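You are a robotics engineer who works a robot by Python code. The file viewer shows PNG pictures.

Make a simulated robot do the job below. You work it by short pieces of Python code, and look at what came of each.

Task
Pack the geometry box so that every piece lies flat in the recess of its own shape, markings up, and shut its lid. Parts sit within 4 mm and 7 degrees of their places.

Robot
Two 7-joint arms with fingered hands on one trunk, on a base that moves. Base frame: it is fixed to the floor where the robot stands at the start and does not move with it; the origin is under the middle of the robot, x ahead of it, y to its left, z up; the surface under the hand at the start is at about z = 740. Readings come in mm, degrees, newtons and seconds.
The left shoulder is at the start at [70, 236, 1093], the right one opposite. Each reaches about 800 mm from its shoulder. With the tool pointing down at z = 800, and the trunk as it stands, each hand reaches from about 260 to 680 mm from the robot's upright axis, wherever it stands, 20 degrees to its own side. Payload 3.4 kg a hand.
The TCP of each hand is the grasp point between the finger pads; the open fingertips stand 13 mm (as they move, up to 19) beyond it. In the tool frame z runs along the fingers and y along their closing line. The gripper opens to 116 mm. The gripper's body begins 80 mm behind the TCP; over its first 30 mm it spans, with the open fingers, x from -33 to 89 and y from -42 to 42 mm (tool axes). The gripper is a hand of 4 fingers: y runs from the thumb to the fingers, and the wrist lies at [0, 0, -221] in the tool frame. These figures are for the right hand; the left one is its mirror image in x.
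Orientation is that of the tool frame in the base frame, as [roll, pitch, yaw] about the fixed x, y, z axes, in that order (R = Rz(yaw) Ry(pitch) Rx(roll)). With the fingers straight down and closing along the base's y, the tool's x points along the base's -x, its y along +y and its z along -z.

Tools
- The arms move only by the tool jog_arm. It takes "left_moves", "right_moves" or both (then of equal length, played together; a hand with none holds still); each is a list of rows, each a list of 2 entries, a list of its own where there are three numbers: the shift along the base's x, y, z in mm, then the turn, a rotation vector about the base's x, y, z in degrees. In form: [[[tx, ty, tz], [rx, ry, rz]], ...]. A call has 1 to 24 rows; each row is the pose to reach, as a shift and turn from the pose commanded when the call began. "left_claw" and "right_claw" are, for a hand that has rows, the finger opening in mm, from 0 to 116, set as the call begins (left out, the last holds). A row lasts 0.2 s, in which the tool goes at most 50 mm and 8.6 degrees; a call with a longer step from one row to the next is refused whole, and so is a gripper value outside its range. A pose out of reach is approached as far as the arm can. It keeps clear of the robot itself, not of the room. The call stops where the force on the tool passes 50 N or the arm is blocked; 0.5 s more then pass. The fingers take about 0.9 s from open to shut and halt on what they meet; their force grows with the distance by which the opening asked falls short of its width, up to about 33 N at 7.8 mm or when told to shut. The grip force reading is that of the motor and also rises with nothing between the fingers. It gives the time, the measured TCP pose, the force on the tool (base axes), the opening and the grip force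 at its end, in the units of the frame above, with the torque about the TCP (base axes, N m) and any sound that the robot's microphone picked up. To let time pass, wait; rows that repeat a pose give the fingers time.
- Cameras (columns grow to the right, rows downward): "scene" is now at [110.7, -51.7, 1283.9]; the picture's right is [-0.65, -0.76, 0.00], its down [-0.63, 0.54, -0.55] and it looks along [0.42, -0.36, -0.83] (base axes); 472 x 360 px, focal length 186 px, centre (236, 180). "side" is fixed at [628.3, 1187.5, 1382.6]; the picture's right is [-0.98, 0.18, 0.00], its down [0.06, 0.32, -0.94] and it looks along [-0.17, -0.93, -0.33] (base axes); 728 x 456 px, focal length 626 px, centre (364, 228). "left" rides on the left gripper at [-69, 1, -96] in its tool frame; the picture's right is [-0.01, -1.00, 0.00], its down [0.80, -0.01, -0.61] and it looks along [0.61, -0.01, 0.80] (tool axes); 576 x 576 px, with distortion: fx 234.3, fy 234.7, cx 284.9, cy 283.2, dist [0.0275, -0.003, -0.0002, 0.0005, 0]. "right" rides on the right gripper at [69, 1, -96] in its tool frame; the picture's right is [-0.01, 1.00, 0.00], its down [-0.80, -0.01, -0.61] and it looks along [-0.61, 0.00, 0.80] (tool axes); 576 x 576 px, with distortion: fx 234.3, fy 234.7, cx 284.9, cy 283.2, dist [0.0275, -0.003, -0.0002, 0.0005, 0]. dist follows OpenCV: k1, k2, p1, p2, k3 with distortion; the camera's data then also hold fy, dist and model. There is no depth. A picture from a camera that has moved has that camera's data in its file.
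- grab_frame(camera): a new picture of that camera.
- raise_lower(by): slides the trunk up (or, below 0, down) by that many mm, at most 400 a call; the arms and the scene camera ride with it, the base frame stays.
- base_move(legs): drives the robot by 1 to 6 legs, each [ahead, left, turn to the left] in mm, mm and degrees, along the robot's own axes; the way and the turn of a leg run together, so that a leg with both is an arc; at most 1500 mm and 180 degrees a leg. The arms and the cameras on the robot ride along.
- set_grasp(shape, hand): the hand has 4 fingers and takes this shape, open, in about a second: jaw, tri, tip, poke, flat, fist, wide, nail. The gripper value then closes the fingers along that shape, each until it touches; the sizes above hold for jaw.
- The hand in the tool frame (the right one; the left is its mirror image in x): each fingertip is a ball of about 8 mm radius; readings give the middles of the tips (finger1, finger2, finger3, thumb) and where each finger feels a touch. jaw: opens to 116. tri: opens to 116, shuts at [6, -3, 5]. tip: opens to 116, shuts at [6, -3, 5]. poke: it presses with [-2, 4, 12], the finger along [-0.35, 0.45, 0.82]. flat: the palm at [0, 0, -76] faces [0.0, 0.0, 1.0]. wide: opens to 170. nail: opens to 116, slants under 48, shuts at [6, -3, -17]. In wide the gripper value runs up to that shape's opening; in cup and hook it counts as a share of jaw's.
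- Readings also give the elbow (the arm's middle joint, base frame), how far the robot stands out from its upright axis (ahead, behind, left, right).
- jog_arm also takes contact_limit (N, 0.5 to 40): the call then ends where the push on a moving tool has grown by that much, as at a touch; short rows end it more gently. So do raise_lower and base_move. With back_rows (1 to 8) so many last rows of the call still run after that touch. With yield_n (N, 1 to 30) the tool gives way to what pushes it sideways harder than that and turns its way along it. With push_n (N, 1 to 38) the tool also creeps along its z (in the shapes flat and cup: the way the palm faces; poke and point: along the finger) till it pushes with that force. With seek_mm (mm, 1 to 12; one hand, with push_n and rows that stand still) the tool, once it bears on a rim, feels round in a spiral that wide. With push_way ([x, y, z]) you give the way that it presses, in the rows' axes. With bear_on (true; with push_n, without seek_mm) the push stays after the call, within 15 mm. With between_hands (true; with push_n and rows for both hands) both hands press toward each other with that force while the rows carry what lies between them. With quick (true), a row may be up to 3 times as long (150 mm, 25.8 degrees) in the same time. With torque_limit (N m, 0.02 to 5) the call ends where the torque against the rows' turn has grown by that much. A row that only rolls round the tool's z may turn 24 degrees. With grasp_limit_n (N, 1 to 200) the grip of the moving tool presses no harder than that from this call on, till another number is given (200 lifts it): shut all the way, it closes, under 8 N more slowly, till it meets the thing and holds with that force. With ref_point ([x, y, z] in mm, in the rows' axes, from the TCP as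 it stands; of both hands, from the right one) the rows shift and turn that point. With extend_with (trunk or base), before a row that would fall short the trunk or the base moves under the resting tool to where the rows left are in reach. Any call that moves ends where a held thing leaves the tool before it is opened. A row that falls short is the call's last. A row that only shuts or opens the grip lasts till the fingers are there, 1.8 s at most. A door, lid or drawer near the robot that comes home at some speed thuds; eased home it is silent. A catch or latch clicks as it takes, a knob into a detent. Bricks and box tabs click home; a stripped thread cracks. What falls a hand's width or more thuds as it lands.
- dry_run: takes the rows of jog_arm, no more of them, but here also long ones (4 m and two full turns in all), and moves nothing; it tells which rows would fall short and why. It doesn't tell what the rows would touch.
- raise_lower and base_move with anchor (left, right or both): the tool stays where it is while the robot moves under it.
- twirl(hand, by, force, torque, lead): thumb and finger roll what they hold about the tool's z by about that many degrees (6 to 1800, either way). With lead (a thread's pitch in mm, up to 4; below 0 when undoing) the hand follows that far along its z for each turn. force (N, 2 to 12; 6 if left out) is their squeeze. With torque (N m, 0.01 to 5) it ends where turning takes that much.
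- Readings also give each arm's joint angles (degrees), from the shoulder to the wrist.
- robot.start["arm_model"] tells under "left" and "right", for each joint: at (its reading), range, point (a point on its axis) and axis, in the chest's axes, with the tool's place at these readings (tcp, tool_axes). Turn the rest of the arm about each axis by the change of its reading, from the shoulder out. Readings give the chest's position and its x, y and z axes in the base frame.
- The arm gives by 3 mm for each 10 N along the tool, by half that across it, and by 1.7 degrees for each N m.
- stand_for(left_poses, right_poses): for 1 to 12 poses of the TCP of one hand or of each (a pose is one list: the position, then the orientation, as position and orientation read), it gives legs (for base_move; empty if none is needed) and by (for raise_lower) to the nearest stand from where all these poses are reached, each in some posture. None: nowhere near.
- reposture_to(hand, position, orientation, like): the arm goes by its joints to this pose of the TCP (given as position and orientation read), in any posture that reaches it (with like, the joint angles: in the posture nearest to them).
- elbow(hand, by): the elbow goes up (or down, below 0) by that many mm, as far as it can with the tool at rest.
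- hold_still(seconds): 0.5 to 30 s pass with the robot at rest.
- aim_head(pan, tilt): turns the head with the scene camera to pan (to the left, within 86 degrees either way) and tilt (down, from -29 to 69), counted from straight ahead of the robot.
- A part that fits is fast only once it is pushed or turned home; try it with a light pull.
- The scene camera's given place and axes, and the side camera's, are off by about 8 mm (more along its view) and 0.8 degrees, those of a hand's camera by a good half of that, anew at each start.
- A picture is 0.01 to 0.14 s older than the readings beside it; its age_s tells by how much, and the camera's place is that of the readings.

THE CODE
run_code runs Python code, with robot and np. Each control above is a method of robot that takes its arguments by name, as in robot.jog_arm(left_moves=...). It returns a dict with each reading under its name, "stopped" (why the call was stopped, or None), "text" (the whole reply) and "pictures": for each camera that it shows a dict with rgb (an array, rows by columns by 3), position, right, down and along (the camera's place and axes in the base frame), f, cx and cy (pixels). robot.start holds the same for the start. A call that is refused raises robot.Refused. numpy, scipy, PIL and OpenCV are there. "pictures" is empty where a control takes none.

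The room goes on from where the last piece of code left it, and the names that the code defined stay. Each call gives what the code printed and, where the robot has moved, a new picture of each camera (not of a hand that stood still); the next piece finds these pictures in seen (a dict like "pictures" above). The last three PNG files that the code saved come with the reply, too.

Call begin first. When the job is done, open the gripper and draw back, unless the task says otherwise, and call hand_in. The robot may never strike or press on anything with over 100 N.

Request:
begin()

```text
The code runs in /workdir/runs/start0.
time: 0.0
left_position: [474.3, -33.1, 1039.5]
left_orientation: [179.9, -0.1, -180.0]
left_ft_force: [-0.4, 1.1, 0.8]
left_ft_torque: [-0.02, 0.01, 0.0]
left_gripper_width: 115.9
left_gripper_force: 0.0
left_shape: jaw
left_fingertips: [[-19.2, 65.4, 4.8], [19.2, 65.8, 5.3], [19.0, -65.5, 4.5], [-18.6, -66.4, 5.0]]
left_joint angles: [100.5, 2.4, -72.2, 68.0, -86.7, 110.7, -22.1]
left_elbow: [337.8, 221.0, 1153.6]
right_position: [284.7, -379.1, 1037.9]
right_orientation: [180.0, 0.0, 179.9]
right_ft_force: [-1.0, -0.2, 0.1]
right_ft_torque: [-0.01, 0.0, 0.01]
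right_gripper_width: 116.0
right_gripper_force: 0.0
right_shape: jaw
right_fingertips: [[19.7, 65.8, 4.0], [-19.3, 66.0, 5.2], [-18.7, -65.8, 6.0], [19.3, -66.0, 5.0]]
right_joint angles: [32.8, 141.0, -19.1, 127.9, -43.2, 82.2, 100.8]
right_elbow: [-17.0, -413.9, 1281.3]
trunk travel left (down, up): [-600.0, 340.0]
robot x, y, heading: [3.0, 0.9, -0.1]
stands out: [569.0, 263.0, 296.0, 487.0]
chest position: [1.7, -1.5, 1093.2]
chest axes: [[1.0, 0.0, -0.002], [0.0, 1.0, 0.0014], [0.002, -0.0014, 1.0]]
head pan, tilt: [-40.7, 56.2]
at 0 s; pictures: scene, right, left, side
```

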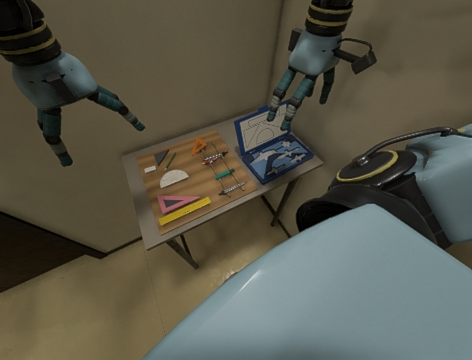

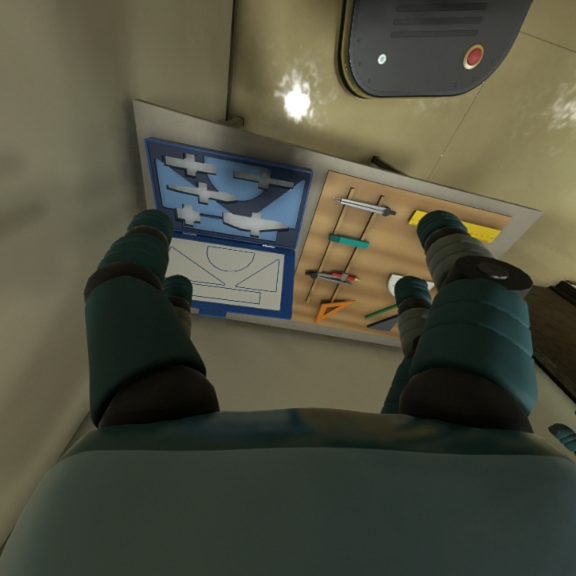

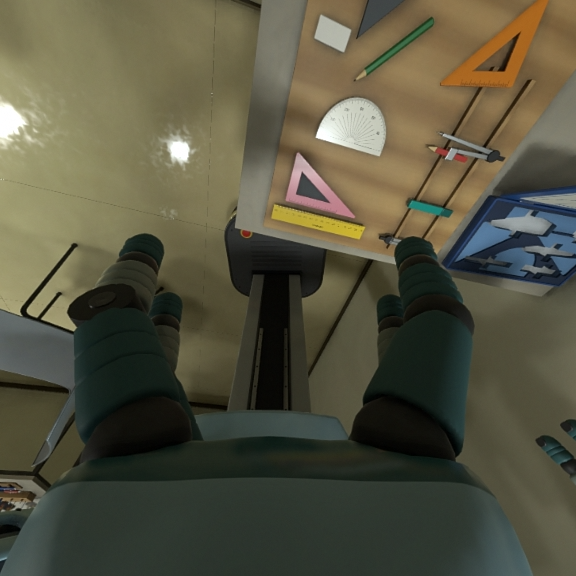

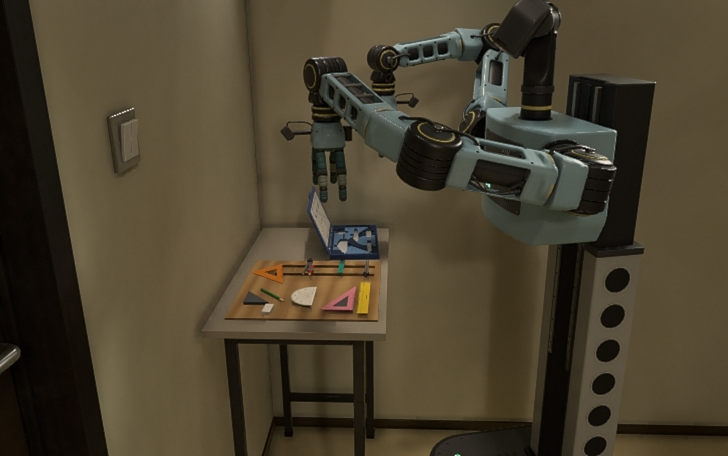

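```python
import numpy as np, cv2
from PIL import Image
S=robot.start
print(S.keys())
for k,v in S['pictures'].items():
    print(k,{a:(b if a!='rgb' else b.shape) for a,b in v.items()})
print(S['arm_model'])
def crop(p,x0,y0,x1,y1,s,name):
    im=Image.fromarray(p['rgb']).crop((x0,y0,x1,y1)).resize((int((x1-x0)*s),int((y1-y0)*s)),Image.BICUBIC)
    im.save(name)
crop(S['pictures']['right'],120,80,560,360,3,'a.png')
crop(S['pictures']['left'],230,0,576,300,3.5,'b.png')
crop(S['pictures']['side'],190,170,410,350,5,'c.png')
```

```text
dict_keys(['stopped', 'text', 'time', 'left_position', 'left_orientation', 'left_ft_force', 'left_ft_torque', 'left_gripper_width', 'left_gripper_force', 'left_shape', 'left_fingertips', 'left_joint angles', 'left_elbow', 'right_position', 'right_orientation', 'right_ft_force', 'right_ft_torque', 'right_gripper_width', 'right_gripper_force', 'right_shape', 'right_fingertips', 'right_joint angles', 'right_elbow', 'trunk travel left (down, up)', 'robot x, y, heading', 'stands out', 'chest position', 'chest axes', 'head pan, tilt', 'pictures', 'arm_model'])
scene {'position': array([ 110.7,  -51.7, 1283.9]), 'right': array([-6.519e-01, -7.583e-01,  2.000e-04]), 'down': array([-0.6315,  0.5427, -0.5537]), 'along': array([ 0.4198, -0.3611, -0.8327]), 'f': 186.1, 'cx': 236.0, 'cy': 180.0, 'age_s': 0.034, 'rgb': (360, 472, 3)}
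right {'position': array([ 215. , -377.9, 1135.2]), 'right': array([0.0104, 0.9999, 0.    ]), 'down': array([ 0.7959, -0.0083,  0.6055]), 'along': array([ 0.6055, -0.0062, -0.7959]), 'f': 234.3, 'cx': 284.9, 'cy': 283.2, 'fy': 234.7, 'dist': array([ 0.0275, -0.003 , -0.0002,  0.0005,  0.    ]), 'model': 'radial', 'age_s': 0.035, 'rgb': (576, 576, 3)}
left {'position': array([ 544.1,  -31.5, 1134.4]), 'right': array([ 7.9e-03, -1.0e+00, -3.0e-04]), 'down': array([-0.7938, -0.0065,  0.6081]), 'along': array([-0.6081, -0.0046, -0.7938]), 'f': 234.3, 'cx': 284.9, 'cy': 283.2, 'fy': 234.7, 'dist': array([ 0.0275, -0.003 , -0.0002,  0.0005,  0.    ]), 'model': 'radial', 'age_s': 0.024, 'rgb': (576, 576, 3)}
side {'position': array([ 628.3, 1187.5, 1382.6]), 'right': array([-0.9828,  0.1847,  0.    ]), 'down': array([ 0.0605,  0.3219, -0.9448]), 'along': array([-0.1745, -0.9286, -0.3276]), 'f': 626.4, 'cx': 364.0, 'cy': 228.0, 'age_s': 0.026, 'rgb': (456, 728, 3)}
{'left': {'at': [100.53, 2.38, -72.23, 68.01, -86.72, 110.65, -22.12], 'range': [[-66.0, 170.0], [-23.0, 147.0], [-147.0, 147.0], [2.0, 144.0], [-164.0, 164.0], [-115.0, 115.0], [-172.0, 172.0]], 'point': [[67.8, 170.7, 0.0], [67.8, 237.6, -0.1], [148.4, 241.0, 15.0], [335.9, 221.8, 59.2], [396.3, 149.0, 95.3], [468.8, -29.8, 168.6], [469.0, -29.9, 113.6]], 'axis': [[0.0, -1.0, 0.0014], [-0.1847, 0.0014, 0.9828], [-0.9819, -0.0417, -0.1845], [0.1883, -0.3063, -0.9331], [-0.3514, 0.8662, -0.3552], [0.9264, 0.3766, 0.0021], [-0.003, 0.0017, 1.0]], 'slides': [False, False, False, False, False, False, False], 'tcp': [469.5, -30.2, -52.8], 'tool_axes': [[-1.0, -0.0001, -0.003], [-0.0001, 1.0, -0.0017], [0.003, -0.0017, -1.0]]}, 'right': {'at': [32.75, 141.04, -19.12, 127.86, -43.16, 82.22, 100.82], 'range': [[-66.0, 170.0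], [-23.0, 147.0], [-147.0, 147.0], [2.0, 144.0], [-164.0, 164.0], [-115.0, 115.0], [-172.0, 172.0]], 'point': [[67.8, -167.7, 0.5], [67.8, -234.6, 0.6], [33.2, -286.1, 54.2], [-21.6, -413.6, 189.2], [79.3, -414.3, 197.1], [280.3, -376.2, 169.6], [280.5, -376.4, 114.6]], 'axis': [[0.0, -1.0, 0.0014], [-0.8399, -0.0008, -0.5427], [-0.422, -0.6278, 0.654], [-0.0472, 0.7357, 0.6757], [0.9738, 0.1845, -0.1328], [-0.1866, 0.9824, -0.003], [0.0031, -0.0025, -1.0]], 'slides': [False, False, False, False, False, False, False], 'tcp': [281.0, -376.8, -51.8], 'tool_axes': [[-1.0, 0.0011, -0.0031], [0.0012, 1.0, -0.0025], [0.0031, -0.0025, -1.0]]}}
at 0 s; pictures: a.png, b.png, c.png
```

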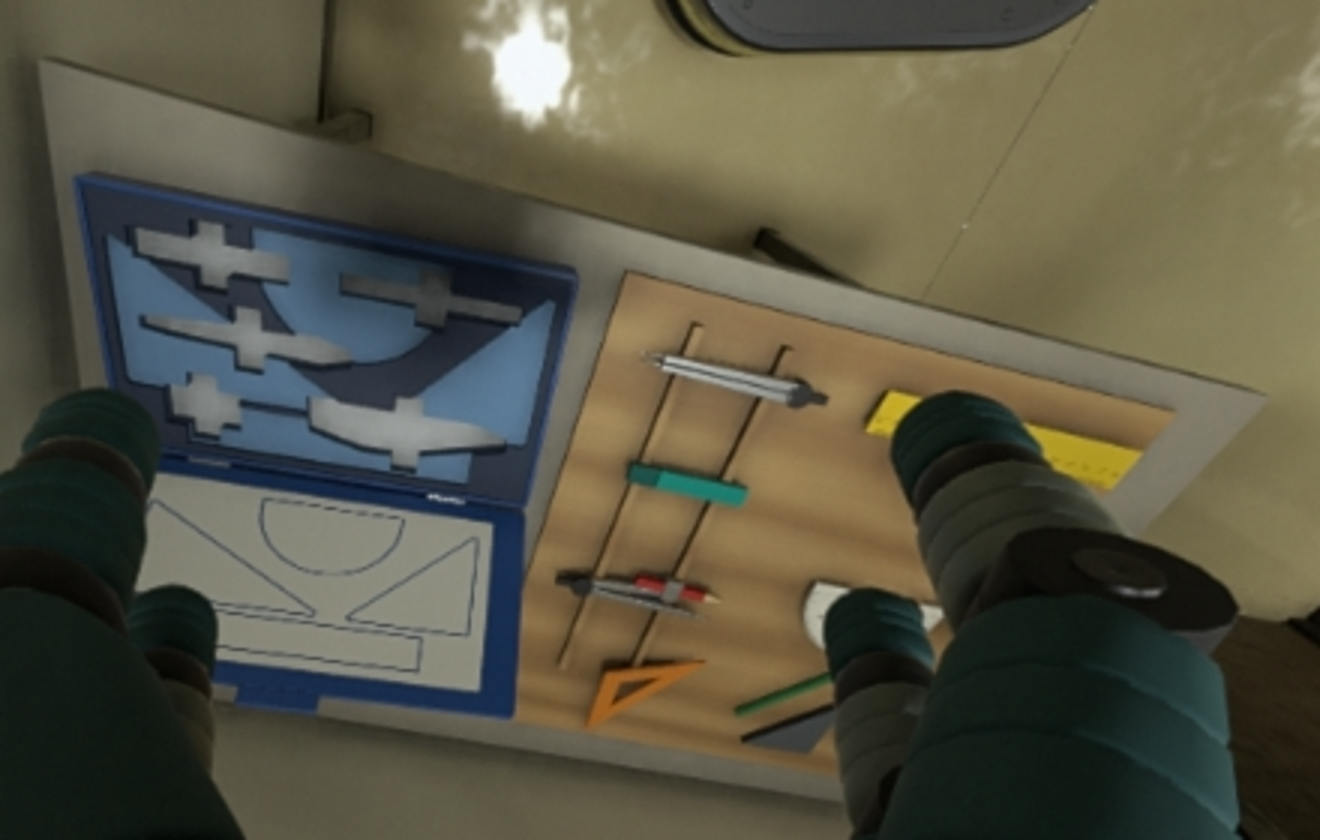

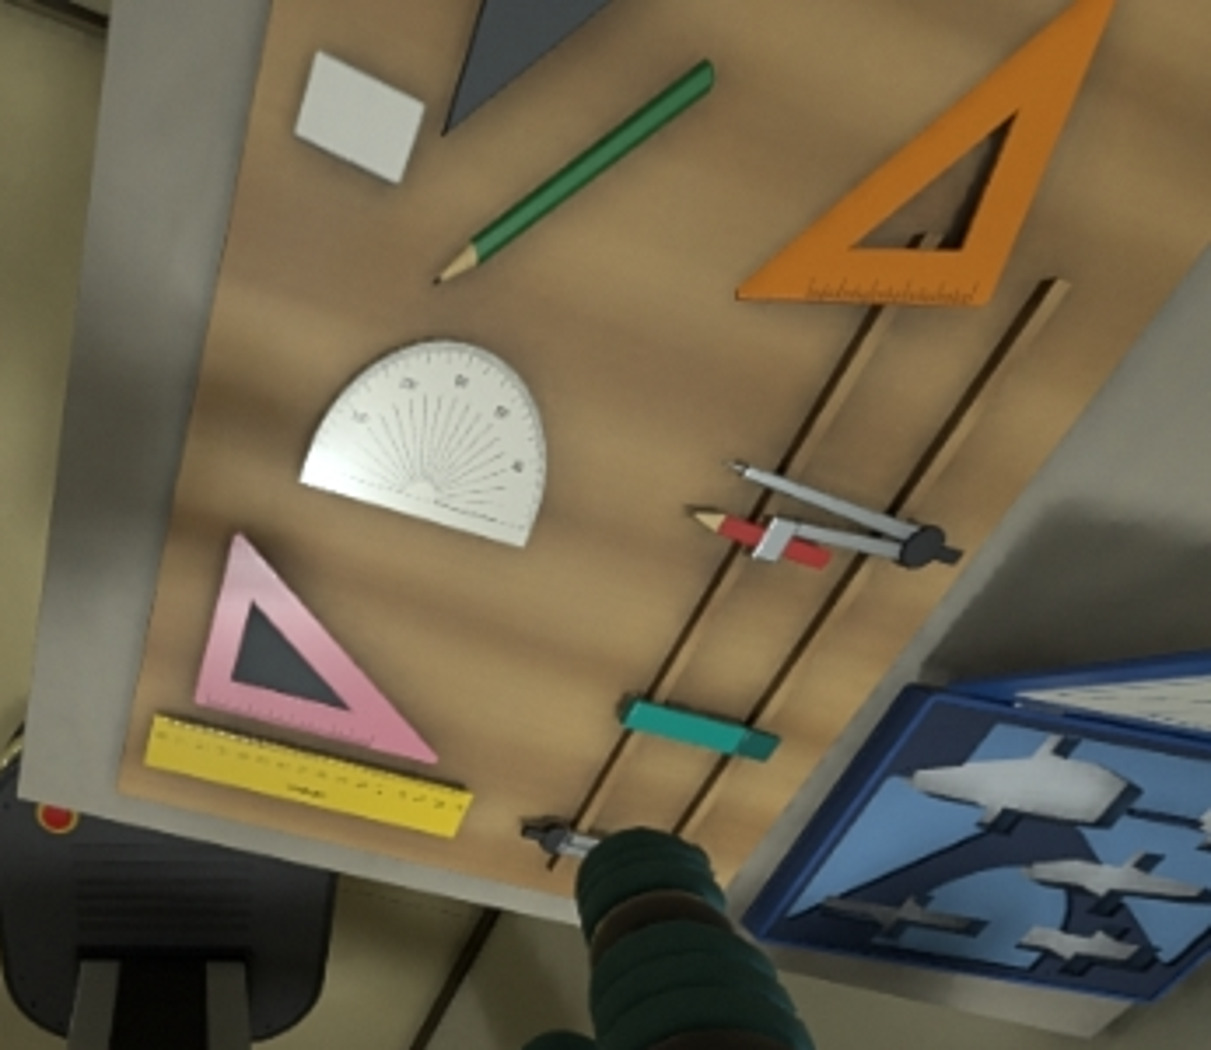

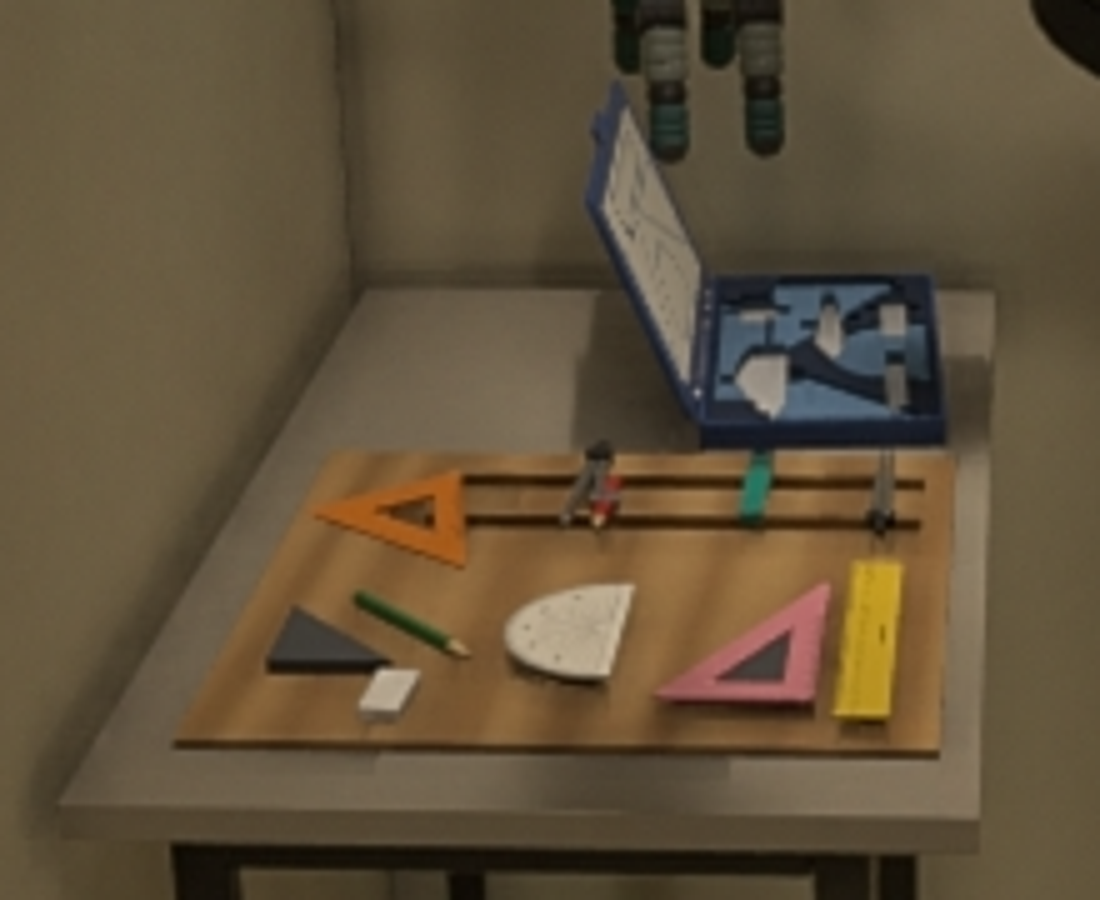

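```python
from scipy.spatial.transform import Rotation as Rot
from PIL import ImageDraw
def proj(p,P):
    P=np.asarray(P,float); d=P-p['position']
    z=d@p['along']; x=(d@p['right'])/z; y=(d@p['down'])/z
    if 'dist' in p and p['dist'] is not None:
        k1,k2,p1,p2,k3=p['dist']; r2=x*x+y*y; c=1+k1*r2+k2*r2*r2+k3*r2**3
        x,y=x*c+2*p1*x*y+p2*(r2+2*x*x), y*c+p1*(r2+2*y*y)+2*p2*x*y
    u=p['cx']+p['f']*x; v=p['cy']+p.get('fy',p['f'])*y
    u=np.where(z>1,u,-1e4); v=np.where(z>1,v,-1e4)
    return np.stack([u,v],-1)
def ray(p,uv):
    uv=np.asarray(uv,float).reshape(-1,1,2)
    K=np.array([[p['f'],0,p['cx']],[0,p.get('fy',p['f']),p['cy']],[0,0,1]])
    n=cv2.undistortPoints(uv,K,np.asarray(p.get('dist',np.zeros(5)),float)).reshape(-1,2)
    d=n[:,:1]*p['right']+n[:,1:]*p['down']+p['along']
    return d/np.linalg.norm(d,axis=1,keepdims=True)
def onz(p,uv,z):
    d=ray(p,uv); t=(z-p['position'][2])/d[:,2]
    return p['position']+d*t[:,None]
def ortho(p,z,x0,x1,y0,y1,s,name=None,grid=20,gain=1.0):
    # image up = +x, image left = +y
    W=int((y1-y0)*s); H=int((x1-x0)*s)
    Y,X=np.meshgrid(y1-(np.arange(W)+.5)/s, x1-(np.arange(H)+.5)/s)
    uv=proj(p,np.stack([X,Y,np.full_like(X,z)],-1)).astype(np.float32)
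    im=cv2.remap(p['rgb'],uv[...,0],uv[...,1],cv2.INTER_CUBIC)
    im=np.clip(im.astype(float)*gain,0,255).astype(np.uint8)
    I=Image.fromarray(im)
    if grid:
        D=ImageDraw.Draw(I,'RGBA')
        for x in np.arange(np.ceil(x0/grid)*grid,x1,grid):
            D.line([(0,(x1-x)*s),(W,(x1-x)*s)],fill=(255,255,255,50)); D.text((2,(x1-x)*s-5),str(int(x)),fill=(255,255,0,255))
        for y in np.arange(np.ceil(y0/grid)*grid,y1,grid):
            D.line([((y1-y)*s,0),((y1-y)*s,H)],fill=(255,255,255,50)); D.text(((y1-y)*s-10,2),str(int(y)),fill=(255,255,0,255))
    if name: I.save(name)
    return I
ortho(S['pictures']['right'],745,150,750,-650,150,1.6,'a.png',50)
ortho(S['pictures']['left'],745,150,750,-650,150,1.6,'b.png',50)
ortho(S['pictures']['side'],745,150,750,-650,150,1.6,'c.png',50)
```

```text
at 0 s; pictures: a.png, b.png, c.png
```

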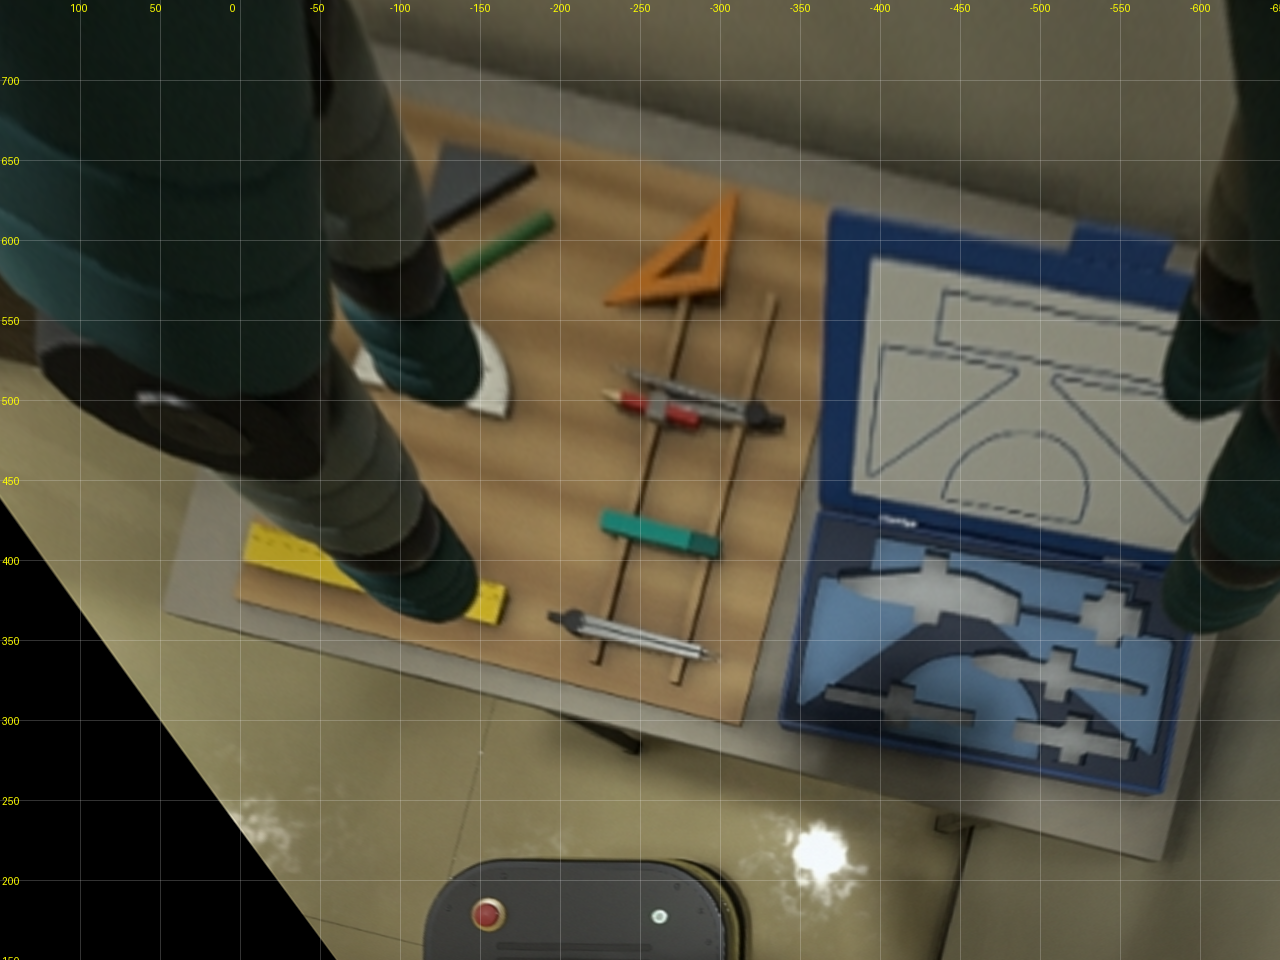

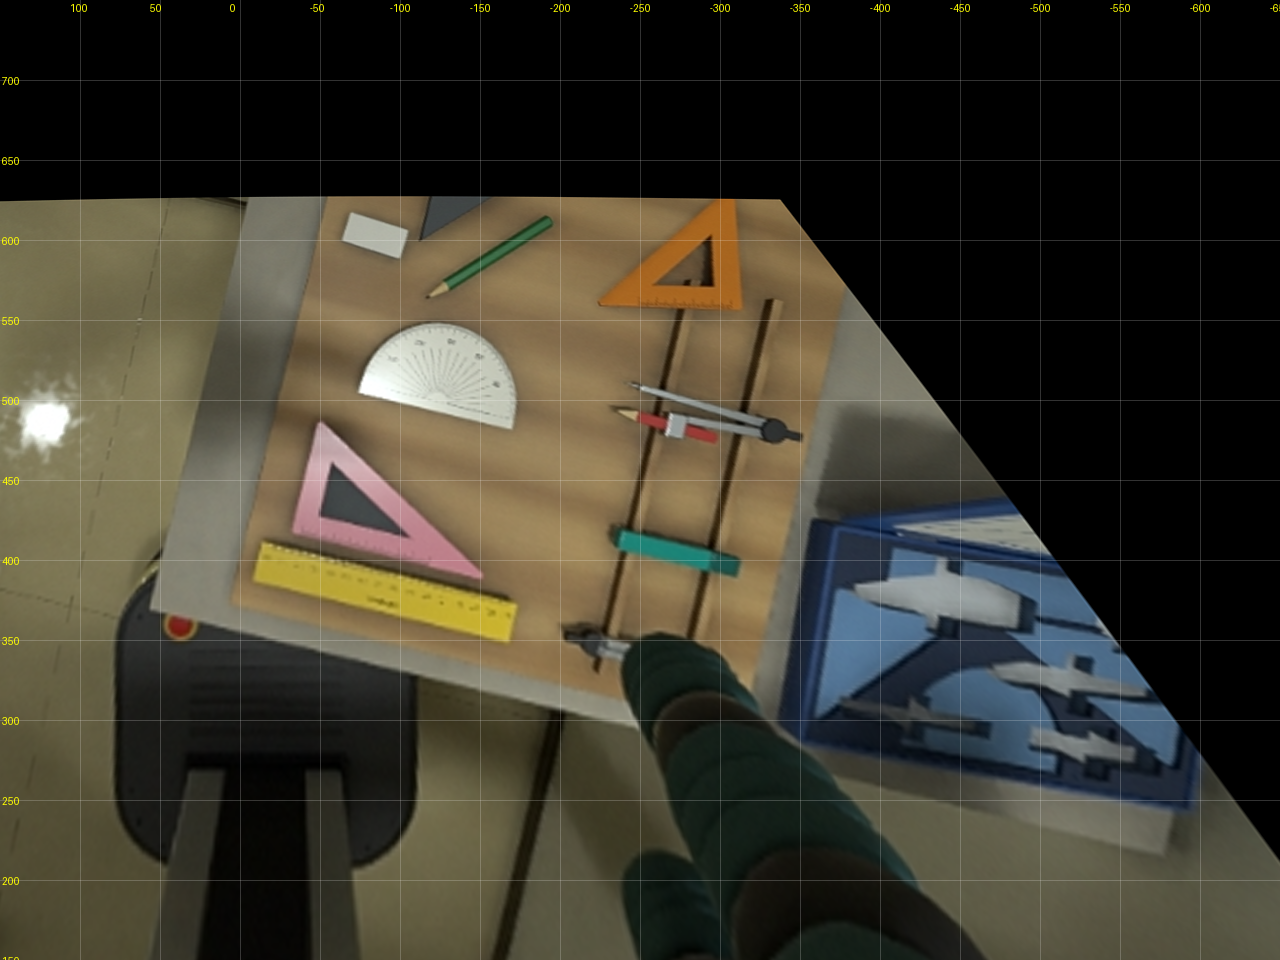

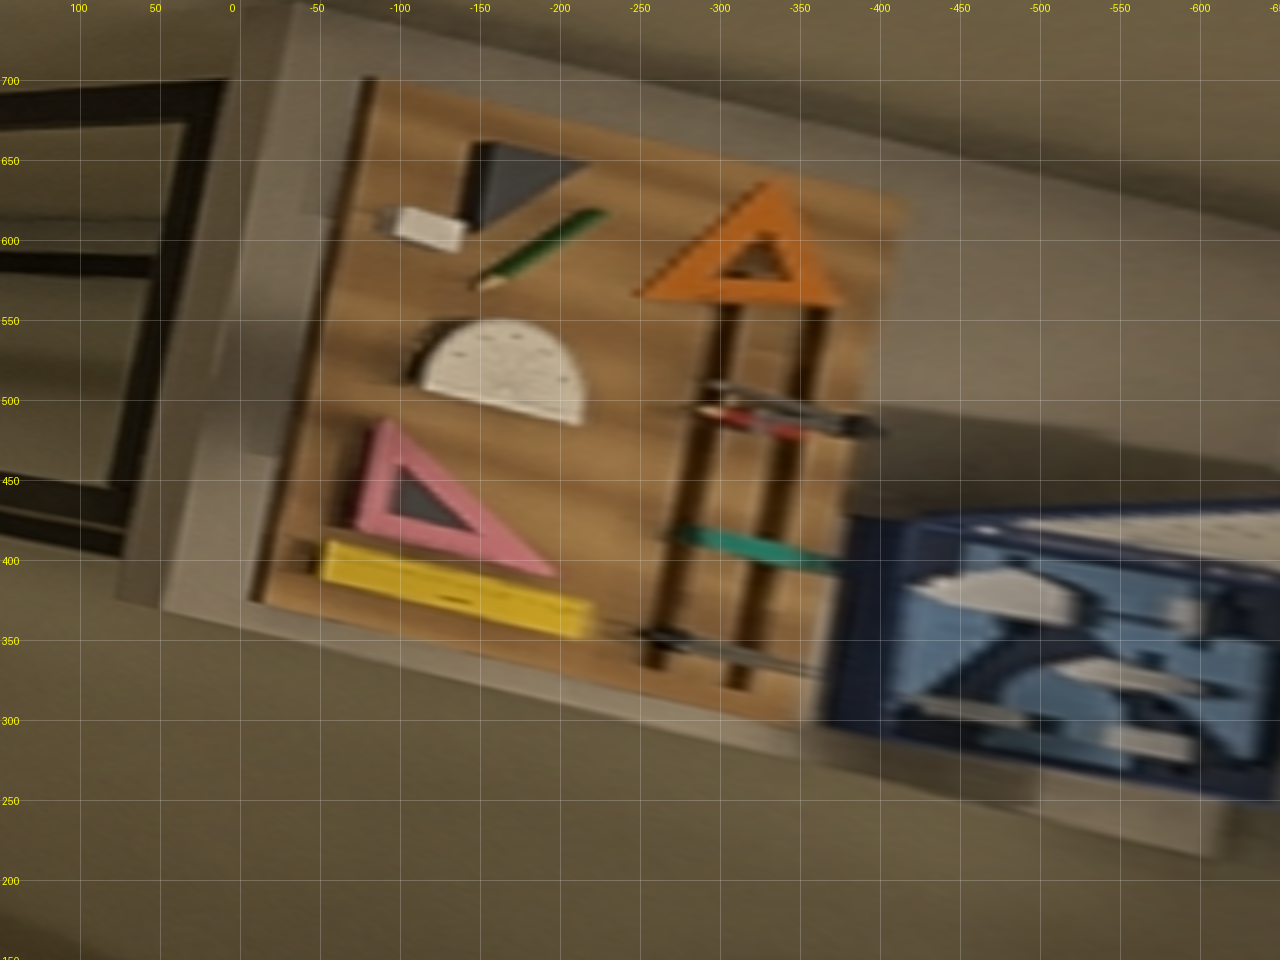

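```python
p=S['pictures']['right']
print(onz(p,[[233,5],[230,110]],0))
print(onz(p,[[133,99],[543,212]],740))
p=S['pictures']['side']
print(onz(p,[[262,228],[202,331],[386,334],[389,228]],740))
print(onz(p,[[275,423],[440,425]],0))
ims=[]
for pan,tilt in [(-80,35),(-20,50),(40,45)]:
    r=robot.aim_head(pan=pan,tilt=tilt)
    f=robot.grab_frame(camera='scene')
    print(f.keys() if not ims else '')
    ims.append(f['pictures']['scene'])
Image.fromarray(np.hstack([i['rgb'] for i in ims])).save('a.png')
r=robot.aim_head(pan=-35,tilt=56)
```

```text
[[ -21.41232356 -539.23548931    0.        ]
 [ 237.54485574 -590.3035483     0.        ]]
[[ 211.55414647 -576.59018719  740.        ]
 [ 370.18971064   54.04550786  740.        ]]
[[ 599.92533156 -692.97919982  740.        ]
 [ 747.54536915  -41.18664656  740.        ]
 [ 366.26742585   43.76881001  740.        ]
 [ 209.07188329 -619.52515841  740.        ]]
[[ 592.65580097 -713.06540664    0.        ]
 [  20.33038083 -593.94254999    0.        ]]
dict_keys(['stopped', 'text', 'taken', 'pictures'])
at 7 s; pictures: scene, side, a.png
```

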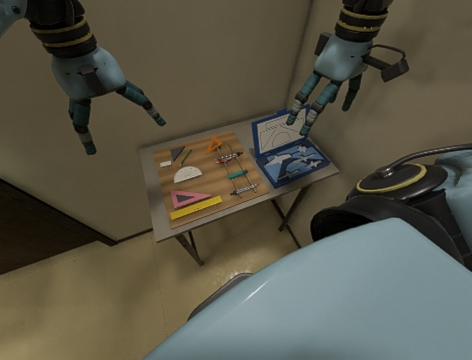

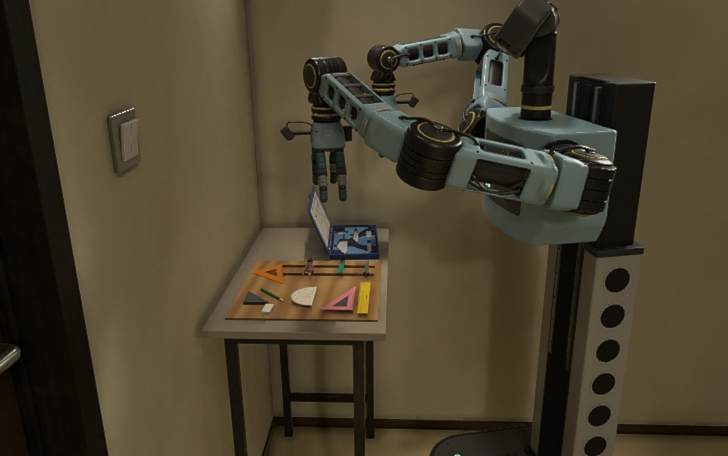

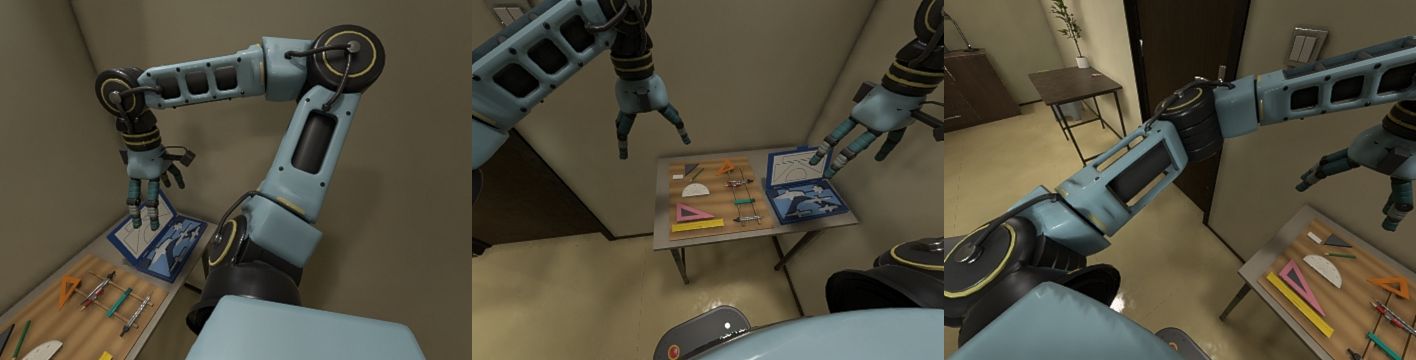

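```python
import time, pickle
ST={'r':r}
def upd(r):
    ST['r']=r; return r
def pose(h,r=None):
    r=r or ST['r']
    return np.array(r[h+'_position'],float), Rot.from_euler('xyz',r[h+'_orientation'],degrees=True)
def down(yaw,tilt=0,roll=0):
    # tool x axis points to azimuth yaw (deg), z down; tilt about tool y, roll about tool x
    a=np.radians(yaw); x=np.array([np.cos(a),np.sin(a),0]); z=np.array([0,0,-1.]); y=np.cross(z,x)
    return Rot.from_matrix(np.stack([x,y,z],1))*Rot.from_euler('y',tilt,degrees=True)*Rot.from_euler('x',roll,degrees=True)
def yaw_of(R):
    x=R.as_matrix()[:,0]; return np.degrees(np.arctan2(x[1],x[0]))
def rows_to(h,P,R=None,step=30,astep=7,nmin=1):
    p0,R0=pose(h); P=np.array(P,float); R=R0 if R is None else R
    d=P-p0; rv=(R*R0.inv()).as_rotvec(degrees=True)
    n=int(max(nmin,np.ceil(np.linalg.norm(d)/step),np.ceil(np.linalg.norm(rv)/astep)))
    return [[list(map(float,d*(i+1)/n)),list(map(float,rv*(i+1)/n))] for i in range(n)]
AU=np.radians(-13.5); U=np.array([np.cos(AU),np.sin(AU),0]); V=np.array([-np.sin(AU),np.cos(AU),0])
def show(h,r=None):
    r=r or ST['r']; p,R=pose(h,r); e=np.array(r[h+'_elbow'])
    print(h,'p',p.round(1),'yaw %.1f'%yaw_of(R),'z',R.as_matrix()[:,2].round(3),'F',r[h+'_ft_force'],'w',r[h+'_gripper_width'],'gf',r[h+'_gripper_force'],'q',r[h+'_joint angles'],'elbow',e,'ev %.0f'%(e@V),'stop',r.get('stopped'))
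print(r['text'])
d=robot.dry_run(right_moves=rows_to('right',[380,-400,930],down(170)))
print(d)
```

```text
time: 6.7
left_position: [474.4, -33.2, 1039.4]
left_orientation: [179.9, -0.1, -180.0]
left_ft_force: [0.1, 0.3, 0.5]
left_ft_torque: [-0.01, 0.01, -0.03]
left_gripper_width: 115.9
left_gripper_force: 0.0
left_shape: jaw
left_fingertips: [[-19.2, 65.4, 4.8], [19.2, 65.8, 5.3], [19.0, -65.5, 4.5], [-18.6, -66.4, 5.0]]
left_joint angles: [100.5, 2.3, -72.3, 67.8, -86.7, 110.7, -22.2]
left_elbow: [337.8, 221.0, 1153.6]
right_position: [284.3, -378.8, 1038.1]
right_orientation: [179.9, -0.1, 179.9]
right_ft_force: [0.6, -0.3, 0.3]
right_ft_torque: [-0.04, -0.02, 0.03]
right_gripper_width: 116.0
right_gripper_force: 0.0
right_shape: jaw
right_fingertips: [[19.7, 65.8, 4.0], [-19.3, 66.0, 5.2], [-18.7, -65.8, 6.0], [19.3, -66.0, 5.0]]
right_joint angles: [32.8, 141.1, -19.1, 127.9, -43.1, 82.3, 100.8]
right_elbow: [-17.0, -413.9, 1281.3]
trunk travel left (down, up): [-600.0, 340.0]
robot x, y, heading: [3.0, 0.9, -0.1]
stands out: [569.0, 263.0, 296.0, 487.0]
chest position: [1.7, -1.5, 1093.2]
chest axes: [[1.0, 0.0, -0.002], [0.0, 1.0, 0.0014], [0.002, -0.0014, 1.0]]
head pan, tilt: [-35.0, 56.0]
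{'stopped': None, 'text': 'every row is in reach\nright fingertips at the last pose, as now bent (base frame): [[372.0, -332.0, 927.0], [410.0, -338.0, 927.0], [387.0, -468.0, 927.0], [350.0, -462.0, 927.0]]', 'every row is in reach': '', 'right fingertips at the last pose, as now bent (base frame)': [[372.0, -332.0, 927.0], [410.0, -338.0, 927.0], [387.0, -468.0, 927.0], [350.0, -462.0, 927.0]], 'pictures': {}}
at 7 s; pictures: scene, side
```

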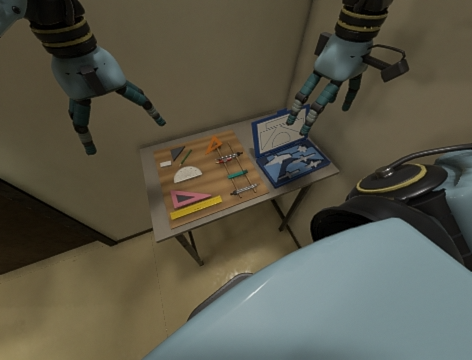

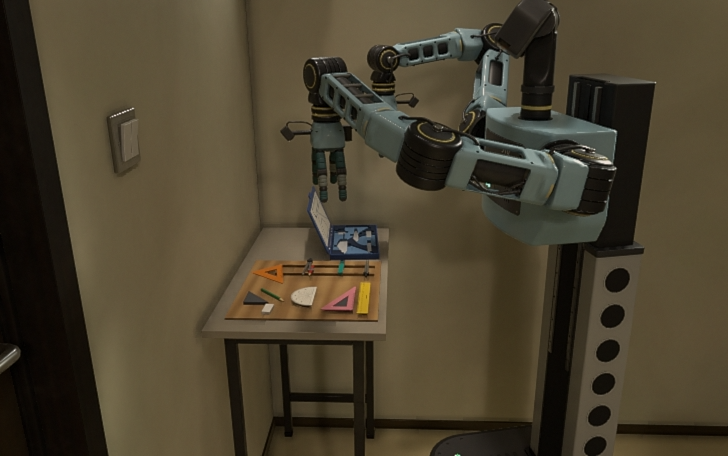

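```python
from scipy.optimize import least_squares
AM=S['arm_model']
def fk(h,q,chest=None,caxes=None):
    m=AM[h]; R=np.eye(3); t=np.zeros(3); pts=[]
    for i in range(7):
        a=np.array(m['axis'][i]); a=a/np.linalg.norm(a); p=np.array(m['point'][i])
        pts.append(R@p+t)
        Ri=Rot.from_rotvec(a*np.radians(q[i]-m['at'][i])).as_matrix()
        t=t+R@(p-Ri@p); R=R@Ri
    tcp=R@np.array(m['tcp'])+t; Rt=R@np.array(m['tool_axes']).T
    if chest is not None:
        C=np.array(caxes).T
        return C@tcp+chest, C@Rt, np.array(pts)@C.T+chest
    return tcp,Rt,np.array(pts)
def ik_all(h,P,R,chest,heading,n=14,seed=0):
    rng=np.random.default_rng(seed); C=Rot.from_euler('z',heading,degrees=True).as_matrix().T
    lo,hi=np.array(AM[h]['range']).T; out=[]
    def f(q):
        p,Rt,_=fk(h,q,np.array(chest,float),C)
        return np.r_[p-P,Rot.from_matrix(Rt@R.as_matrix().T).as_rotvec()*200]
    for k in range(n):
        s=least_squares(f,lo+(hi-lo)*rng.uniform(.1,.9,7),bounds=(lo+2,hi-2),max_nfev=60)
        if s.cost<1: 
            e=fk(h,s.x,np.array(chest,float),C)[2][3]
            out.append((s.x.round(0),e.round(0),round(e@V)))
    return out
for o in ik_all('right',np.array([365,-545,760.]),down(76.5),[0,0,1093],0): print(o)
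print()
for o in ik_all('right',np.array([600,-85,750.]),down(76.5),[0,0,1093],0): print(o)
print()
for o in ik_all('left',np.array([365,-545,760.]),down(-103.5),[0,0,1093],-50): print(o)
print()
for o in ik_all('left',np.array([600,-85,750.]),down(-103.5),[0,0,1093],-50): print(o)
```

```text
(array([ -4.,  98., -24.,  92.,  98., -62.,  11.]), array([  96., -507., 1119.]), -471)
(array([ 128.,   29.,  145.,   92., -158.,  -34.,  -48.]), array([ 264., -382., 1218.]), -310)
(array([ 100.,    4.,  120.,   92., -101.,  -60.,  -76.]), array([ 337., -280., 1129.]), -193)
(array([-40., 134., -26.,  92., -23.,  34., 163.]), array([ 205., -438., 1218.]), -378)
(array([  56.,   -3.,   77.,   92.,  -55., -100.,  -68.]), array([ 298., -250.,  944.]), -173)
(array([  -3.,   47.,   25.,   91.,   46., -106.,   -2.]), array([  85., -444.,  916.]), -412)
(array([-13.,  61.,  19.,  91.,  62., -95.,   6.]), array([  68., -479.,  969.]), -450)
(array([  9.,  95., -34.,  92.,  95., -65.,  12.]), array([  90., -508., 1107.]), -473)
(array([-37., 131., -24.,  92., -32.,  36., 169.]), array([ 191., -450., 1213.]), -393)
(array([108.,  10., 127.,  92.,  68.,  52., 107.]), array([ 325., -302., 1162.]), -218)

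(array([  83.,    3., -109.,   36.,  102.,  -73.,   46.]), array([ 339., -221., 1052.]), -135)
(array([  57.,  -20.,    9.,   36.,  162.,   94., -156.]), array([ 302., -148.,  978.]), -73)
(array([  57.,  -20.,   10.,   36.,  161.,   94., -156.]), array([ 302., -148.,  978.]), -73)
(array([  75.,    4.,  -83.,   36., -104.,   81., -134.]), array([ 334., -224., 1024.]), -140)
(array([  76.,    4.,  -87.,   36., -100.,   80., -133.]), array([ 335., -224., 1029.]), -140)
(array([ 65.,  -0., -52.,  36.,  46., -89.,  42.]), array([ 323., -210.,  994.]), -129)
(array([ 73.,   3., -77.,  36.,  71., -83.,  46.]), array([ 332., -222., 1018.]), -139)


(array([  24.,   60.,  -26.,   94., -117.,   93.,   53.]), array([456., 184., 967.]), 285)
(array([-52., 136.,   7.,  94., -54.,  40.,  49.]), array([ 482.,   89., 1192.]), 199)
(array([  16.,   35.,    2.,   94., -145.,  111.,   38.]), array([403., 132., 885.]), 223)
(array([  28.,   63.,  -32.,   94.,   66.,  -90., -126.]), array([462., 187., 981.]), 289)
(array([-53., 133.,   9.,  94., -57.,  42.,  51.]), array([ 484.,   98., 1186.]), 208)
(array([  27.,   62.,  -31.,   94., -115.,   91.,   54.]), array([460., 186., 978.]), 288)
at 7 s; pictures: none, as the robot has not moved
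```

```python
r=upd(robot.base_move(legs=[[0,40,0],[0,0,-13.5],[70,10,0]]))
print(r['text'])
r=upd(robot.aim_head(pan=-22,tilt=58))
```

```text
time: 9.5
left_position: [528.6, -108.4, 1036.4]
left_orientation: [179.9, -0.3, 166.9]
left_ft_force: [0.1, 0.5, 0.6]
left_ft_torque: [0.02, -0.01, -0.01]
left_gripper_width: 115.9
left_gripper_force: 0.0
left_shape: jaw
left_fingertips: [[-19.2, 65.4, 4.8], [19.2, 65.8, 5.3], [19.0, -65.5, 4.5], [-18.6, -66.4, 5.0]]
left_joint angles: [100.5, 2.2, -72.3, 67.7, -86.7, 110.7, -22.3]
left_elbow: [453.4, 168.3, 1152.3]
right_position: [265.4, -402.1, 1039.5]
right_orientation: [179.9, -0.4, 166.8]
right_ft_force: [0.7, -1.0, 0.1]
right_ft_torque: [0.01, 0.01, 0.0]
right_gripper_width: 116.0
right_gripper_force: 0.0
right_shape: jaw
right_fingertips: [[19.7, 65.8, 4.0], [-19.3, 66.0, 5.2], [-18.7, -65.8, 6.0], [19.3, -66.0, 5.0]]
right_joint angles: [32.6, 141.0, -19.0, 127.7, -43.1, 82.3, 100.8]
right_elbow: [-41.6, -368.1, 1282.6]
trunk travel left (down, up): [-600.0, 340.0]
robot x, y, heading: [71.8, 30.9, -13.0]
stands out: [572.0, 263.0, 296.0, 487.0]
chest position: [75.7, 30.7, 1093.0]
chest axes: [[0.9737, -0.2277, -0.0038], [0.2277, 0.9737, 0.0013], [0.0034, -0.0022, 1.0]]
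head pan, tilt: [-35.0, 56.0]
at 11 s; pictures: scene, right, left, side
```

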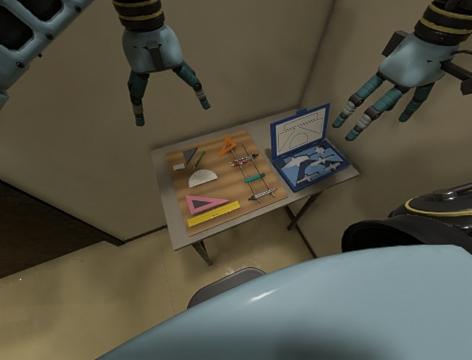

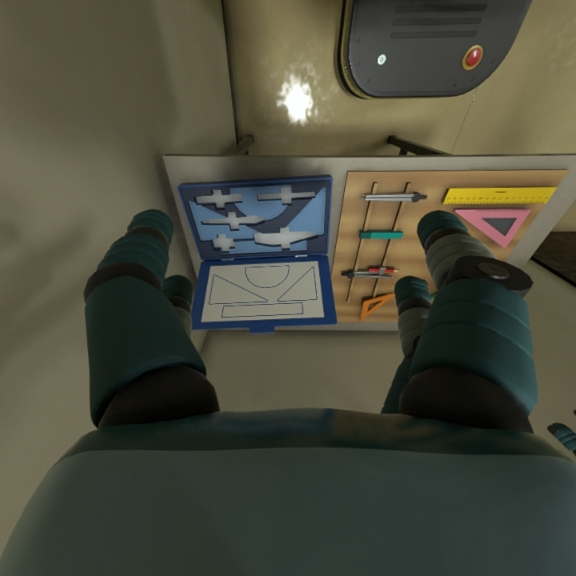

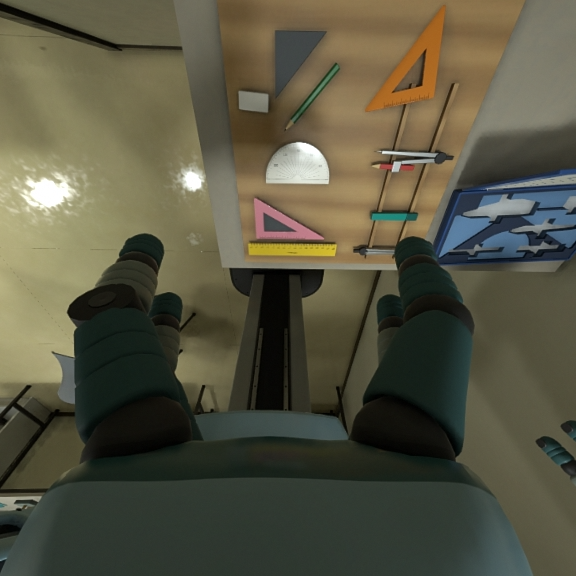

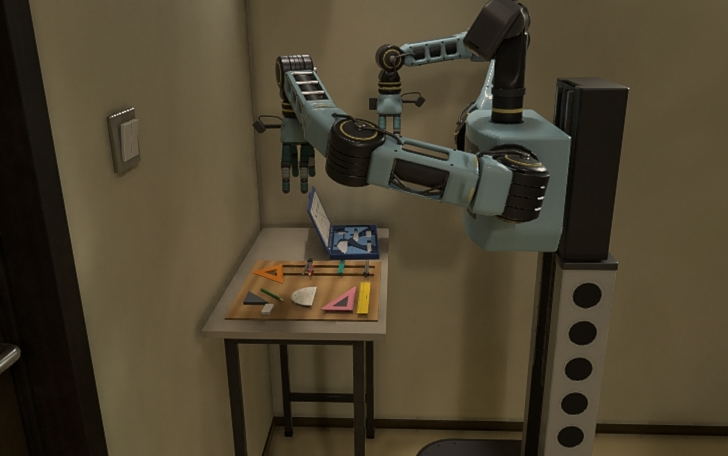

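```python
RT=Rot.from_euler('z',-13.5,degrees=True); MT=RT.as_matrix()   # table -> base
def poseT(h,r=None):
    p,R=pose(h,r); return MT.T@p, RT.inv()*R
def show(h,r=None):
    r=r or ST['r']; p,R=poseT(h,r); e=MT.T@np.array(r[h+'_elbow'])
    print(h,'p',p.round(1),'yaw %.1f'%yaw_of(R),'z',R.as_matrix()[:,2].round(3),'F',(MT.T@np.array(r[h+'_ft_force'])).round(1),'w',r[h+'_gripper_width'],'gf',r[h+'_gripper_force'],'q',np.round(r[h+'_joint angles']).astype(int),'elb',e.round(),'stop',r.get('stopped'))
def extra(r):
    for l in r['text'].split('\n'):
        k=l.split(':')[0]
        if not any(k.startswith(a) for a in ['time','left_','right_','trunk travel','robot x','stands out','chest','head pan']) or 'touch' in k or 'mean' in k: print('  >',l)
def jog(h,rowsT,claw=None,**kw):
    rows=[[list(map(float,MT@np.array(a,float))),list(map(float,MT@np.array(b,float)))] for a,b in rowsT]
    a={h+'_moves':rows}
    if claw is not None: a[h+'_claw']=float(claw)
    r=upd(robot.jog_arm(**a,**kw)); extra(r); return r
def rowsT(h,P,R=None,step=30,astep=7,nmin=1):
    p0,R0=poseT(h); P=np.array(P,float); R=R0 if R is None else R
    d=P-p0; rv=(R*R0.inv()).as_rotvec(degrees=True)
    n=int(max(nmin,np.ceil(np.linalg.norm(d)/step),np.ceil(np.linalg.norm(rv)/astep)))
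    return [[d*(i+1)/n,rv*(i+1)/n] for i in range(n)]
def go(h,P,R=None,step=30,astep=7,claw=None,fix=0,quiet=False,**kw):
    for it in range(4):
        rows=rowsT(h,P,R,step,astep)
        r=jog(h,rows[:24],claw,**kw)
        if r['stopped'] or len(rows)<=24: break
    for i in range(fix):
        if r['stopped']: break
        r=jog(h,rowsT(h,P,R)*2,None,**{k:v for k,v in kw.items() if k=='contact_limit'})
    if not quiet: show(h)
    return r
Z3=[0,0,0]
def claw(h,w,n=4,**kw):
    return jog(h,[[Z3,Z3]]*n,w,**kw)
def toT(p):
    q=dict(p)
    for k in ['position','right','down','along']: q[k]=MT.T@np.array(p[k],float)
    return q
CAL={'left':np.zeros(6),'right':np.zeros(6)}
PICS=[]
def grab(cam,tag=''):
    f=robot.grab_frame(camera=cam); p=toT(f['pictures'][cam]); p['cam']=cam; p['tag']=tag
    if cam in CAL:
        p['tcp'],p['R']=poseT(cam); p['tips']=np.array(ST['r'][cam+'_fingertips'])
    p['id']=len(PICS); PICS.append(p); return cal(p)
def cal(p,c=None):
    if p['cam'] not in CAL: return p
    p=PICS[p['id']]; c=CAL[p['cam']] if c is None else c
    A=np.stack([p['right'],p['down'],p['along']],1)
    u,_,vt=np.linalg.svd(A); A=u@vt
    q=dict(p); q['position']=p['position']+A@c[:3]; B=A@Rot.from_rotvec(c[3:6]).as_matrix()
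    q['right'],q['down'],q['along']=B.T
    return q
r=upd(robot.set_grasp(shape='nail',hand='right')); print(r['right_fingertips'],r['right_gripper_width'])
ims=[]
for w in [116,90,70,60,48,40,30,20,10,0]:
    r=claw('right',w); print(w,r['right_gripper_width'],r['right_gripper_force'],r['right_fingertips'])
    if w in (70,48,20,0): ims.append(grab('right')['rgb'])
Image.fromarray(np.vstack([np.hstack(ims[:2]),np.hstack(ims[2:])])).save('a.png')
show('right');show('left')
```

```text
[[19.7, 65.8, 4.0], [-19.3, 66.0, 5.2], [-18.7, -65.8, 6.0], [19.3, -66.0, 5.0]] 116.0
  > left_mean force: [0.09, 0.04, -0.03]
  > right_mean force: [-0.05, 0.01, 0.22]
  > right joints allow a turn about the tool's z of: [70.0, -290.0]
116 116.0 0.2 [[19.7, 65.8, 4.0], [-19.3, 66.0, 5.2], [-18.7, -65.8, 6.0], [19.3, -66.0, 5.0]]
  > left_mean force: [-0.12, 0.16, -0.11]
  > right_mean force: [-0.19, 0.02, 0.12]
  > right joints allow a turn about the tool's z of: [70.0, -290.0]
90 91.2 0.0 [[19.4, 52.1, 5.5], [-18.9, 52.7, 4.7], [-19.1, -52.6, 5.3], [19.7, -51.7, 4.4]]
  > left_mean force: [0.23, 0.11, -0.06]
  > right_mean force: [0.19, 0.0, -0.09]
  > right joints allow a turn about the tool's z of: [70.0, -290.0]
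70 69.8 0.0 [[18.6, 42.9, 3.7], [-18.8, 42.7, 3.1], [-18.5, -43.1, 3.0], [19.4, -43.0, 3.0]]
  > left_mean force: [-0.05, -0.03, 0.08]
  > right_mean force: [-0.18, -0.06, 0.11]
  > right joints allow a turn about the tool's z of: [70.0, -290.0]
60 60.1 0.1 [[19.3, 36.2, -6.0], [-19.1, 37.5, -6.0], [-18.9, -36.4, -6.5], [19.2, -37.0, -5.8]]
  > left_mean force: [0.16, 0.01, 0.3]
  > right_mean force: [-0.08, -0.1, -0.06]
  > right joints allow a turn about the tool's z of: [70.0, -290.0]
48 47.6 0.0 [[19.1, 28.2, -13.9], [-20.2, 28.5, -13.6], [-18.8, -27.7, -12.6], [19.0, -29.6, -14.5]]
  > left_mean force: [-0.03, 0.0, -0.12]
  > right_mean force: [-0.11, 0.11, 0.35]
  > right joints allow a turn about the tool's z of: [70.0, -290.0]
40 38.9 0.1 [[19.6, 25.0, -16.2], [-18.8, 26.7, -15.9], [-18.7, -27.1, -15.8], [19.3, -25.7, -15.7]]
  > left_mean force: [0.03, -0.19, -0.02]
  > right_mean force: [-0.28, 0.17, 0.12]
  > right joints allow a turn about the tool's z of: [70.0, -290.0]
30 29.2 0.0 [[19.2, 22.1, -16.9], [-18.3, 21.9, -16.5], [-19.1, -23.1, -17.2], [19.9, -24.1, -17.3]]
  > left_mean force: [-0.13, -0.19, -0.03]
  > right_mean force: [-0.23, 0.08, 0.06]
  > right joints allow a turn about the tool's z of: [70.0, -290.0]
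20 19.9 0.0 [[19.2, 17.8, -18.5], [-19.3, 17.5, -17.7], [-18.5, -18.5, -17.8], [19.3, -18.2, -17.0]]
  > left_mean force: [0.05, -0.24, 0.07]
  > right_mean force: [-0.02, 0.04, -0.24]
  > right joints allow a turn about the tool's z of: [70.0, -290.0]
10 9.9 0.1 [[18.8, 12.8, -17.3], [-18.5, 12.2, -17.1], [-19.7, -13.0, -16.9], [18.8, -12.8, -16.5]]
  > left_mean force: [0.02, -0.05, 0.01]
  > right_mean force: [0.19, 0.1, 0.15]
  > right joints allow a turn about the tool's z of: [70.0, -290.0]
0 0.2 32.7 [[19.0, 4.5, -19.3], [-18.7, 5.4, -19.3], [-19.0, -3.8, -18.8], [18.9, -4.7, -19.9]]
right p [ 350.2 -327.9 1040.1] yaw -179.7 z [-0.002  0.002 -1.   ] F [-0.1 -0.8 -0.3] w 0.2 gf 32.7 q [ 33 141 -19 128 -43  82 101] elb [  45. -367. 1282.] stop None
left p [ 537.3   18.3 1037.7] yaw -179.8 z [-0.002 -0.    -1.   ] F [ 0.1 -0.2  0.4] w 115.9 gf 0.0 q [100   2 -72  68 -87 111 -22] elb [ 399.  272. 1153.] stop None
at 26 s; pictures: scene, right, side, a.png
```

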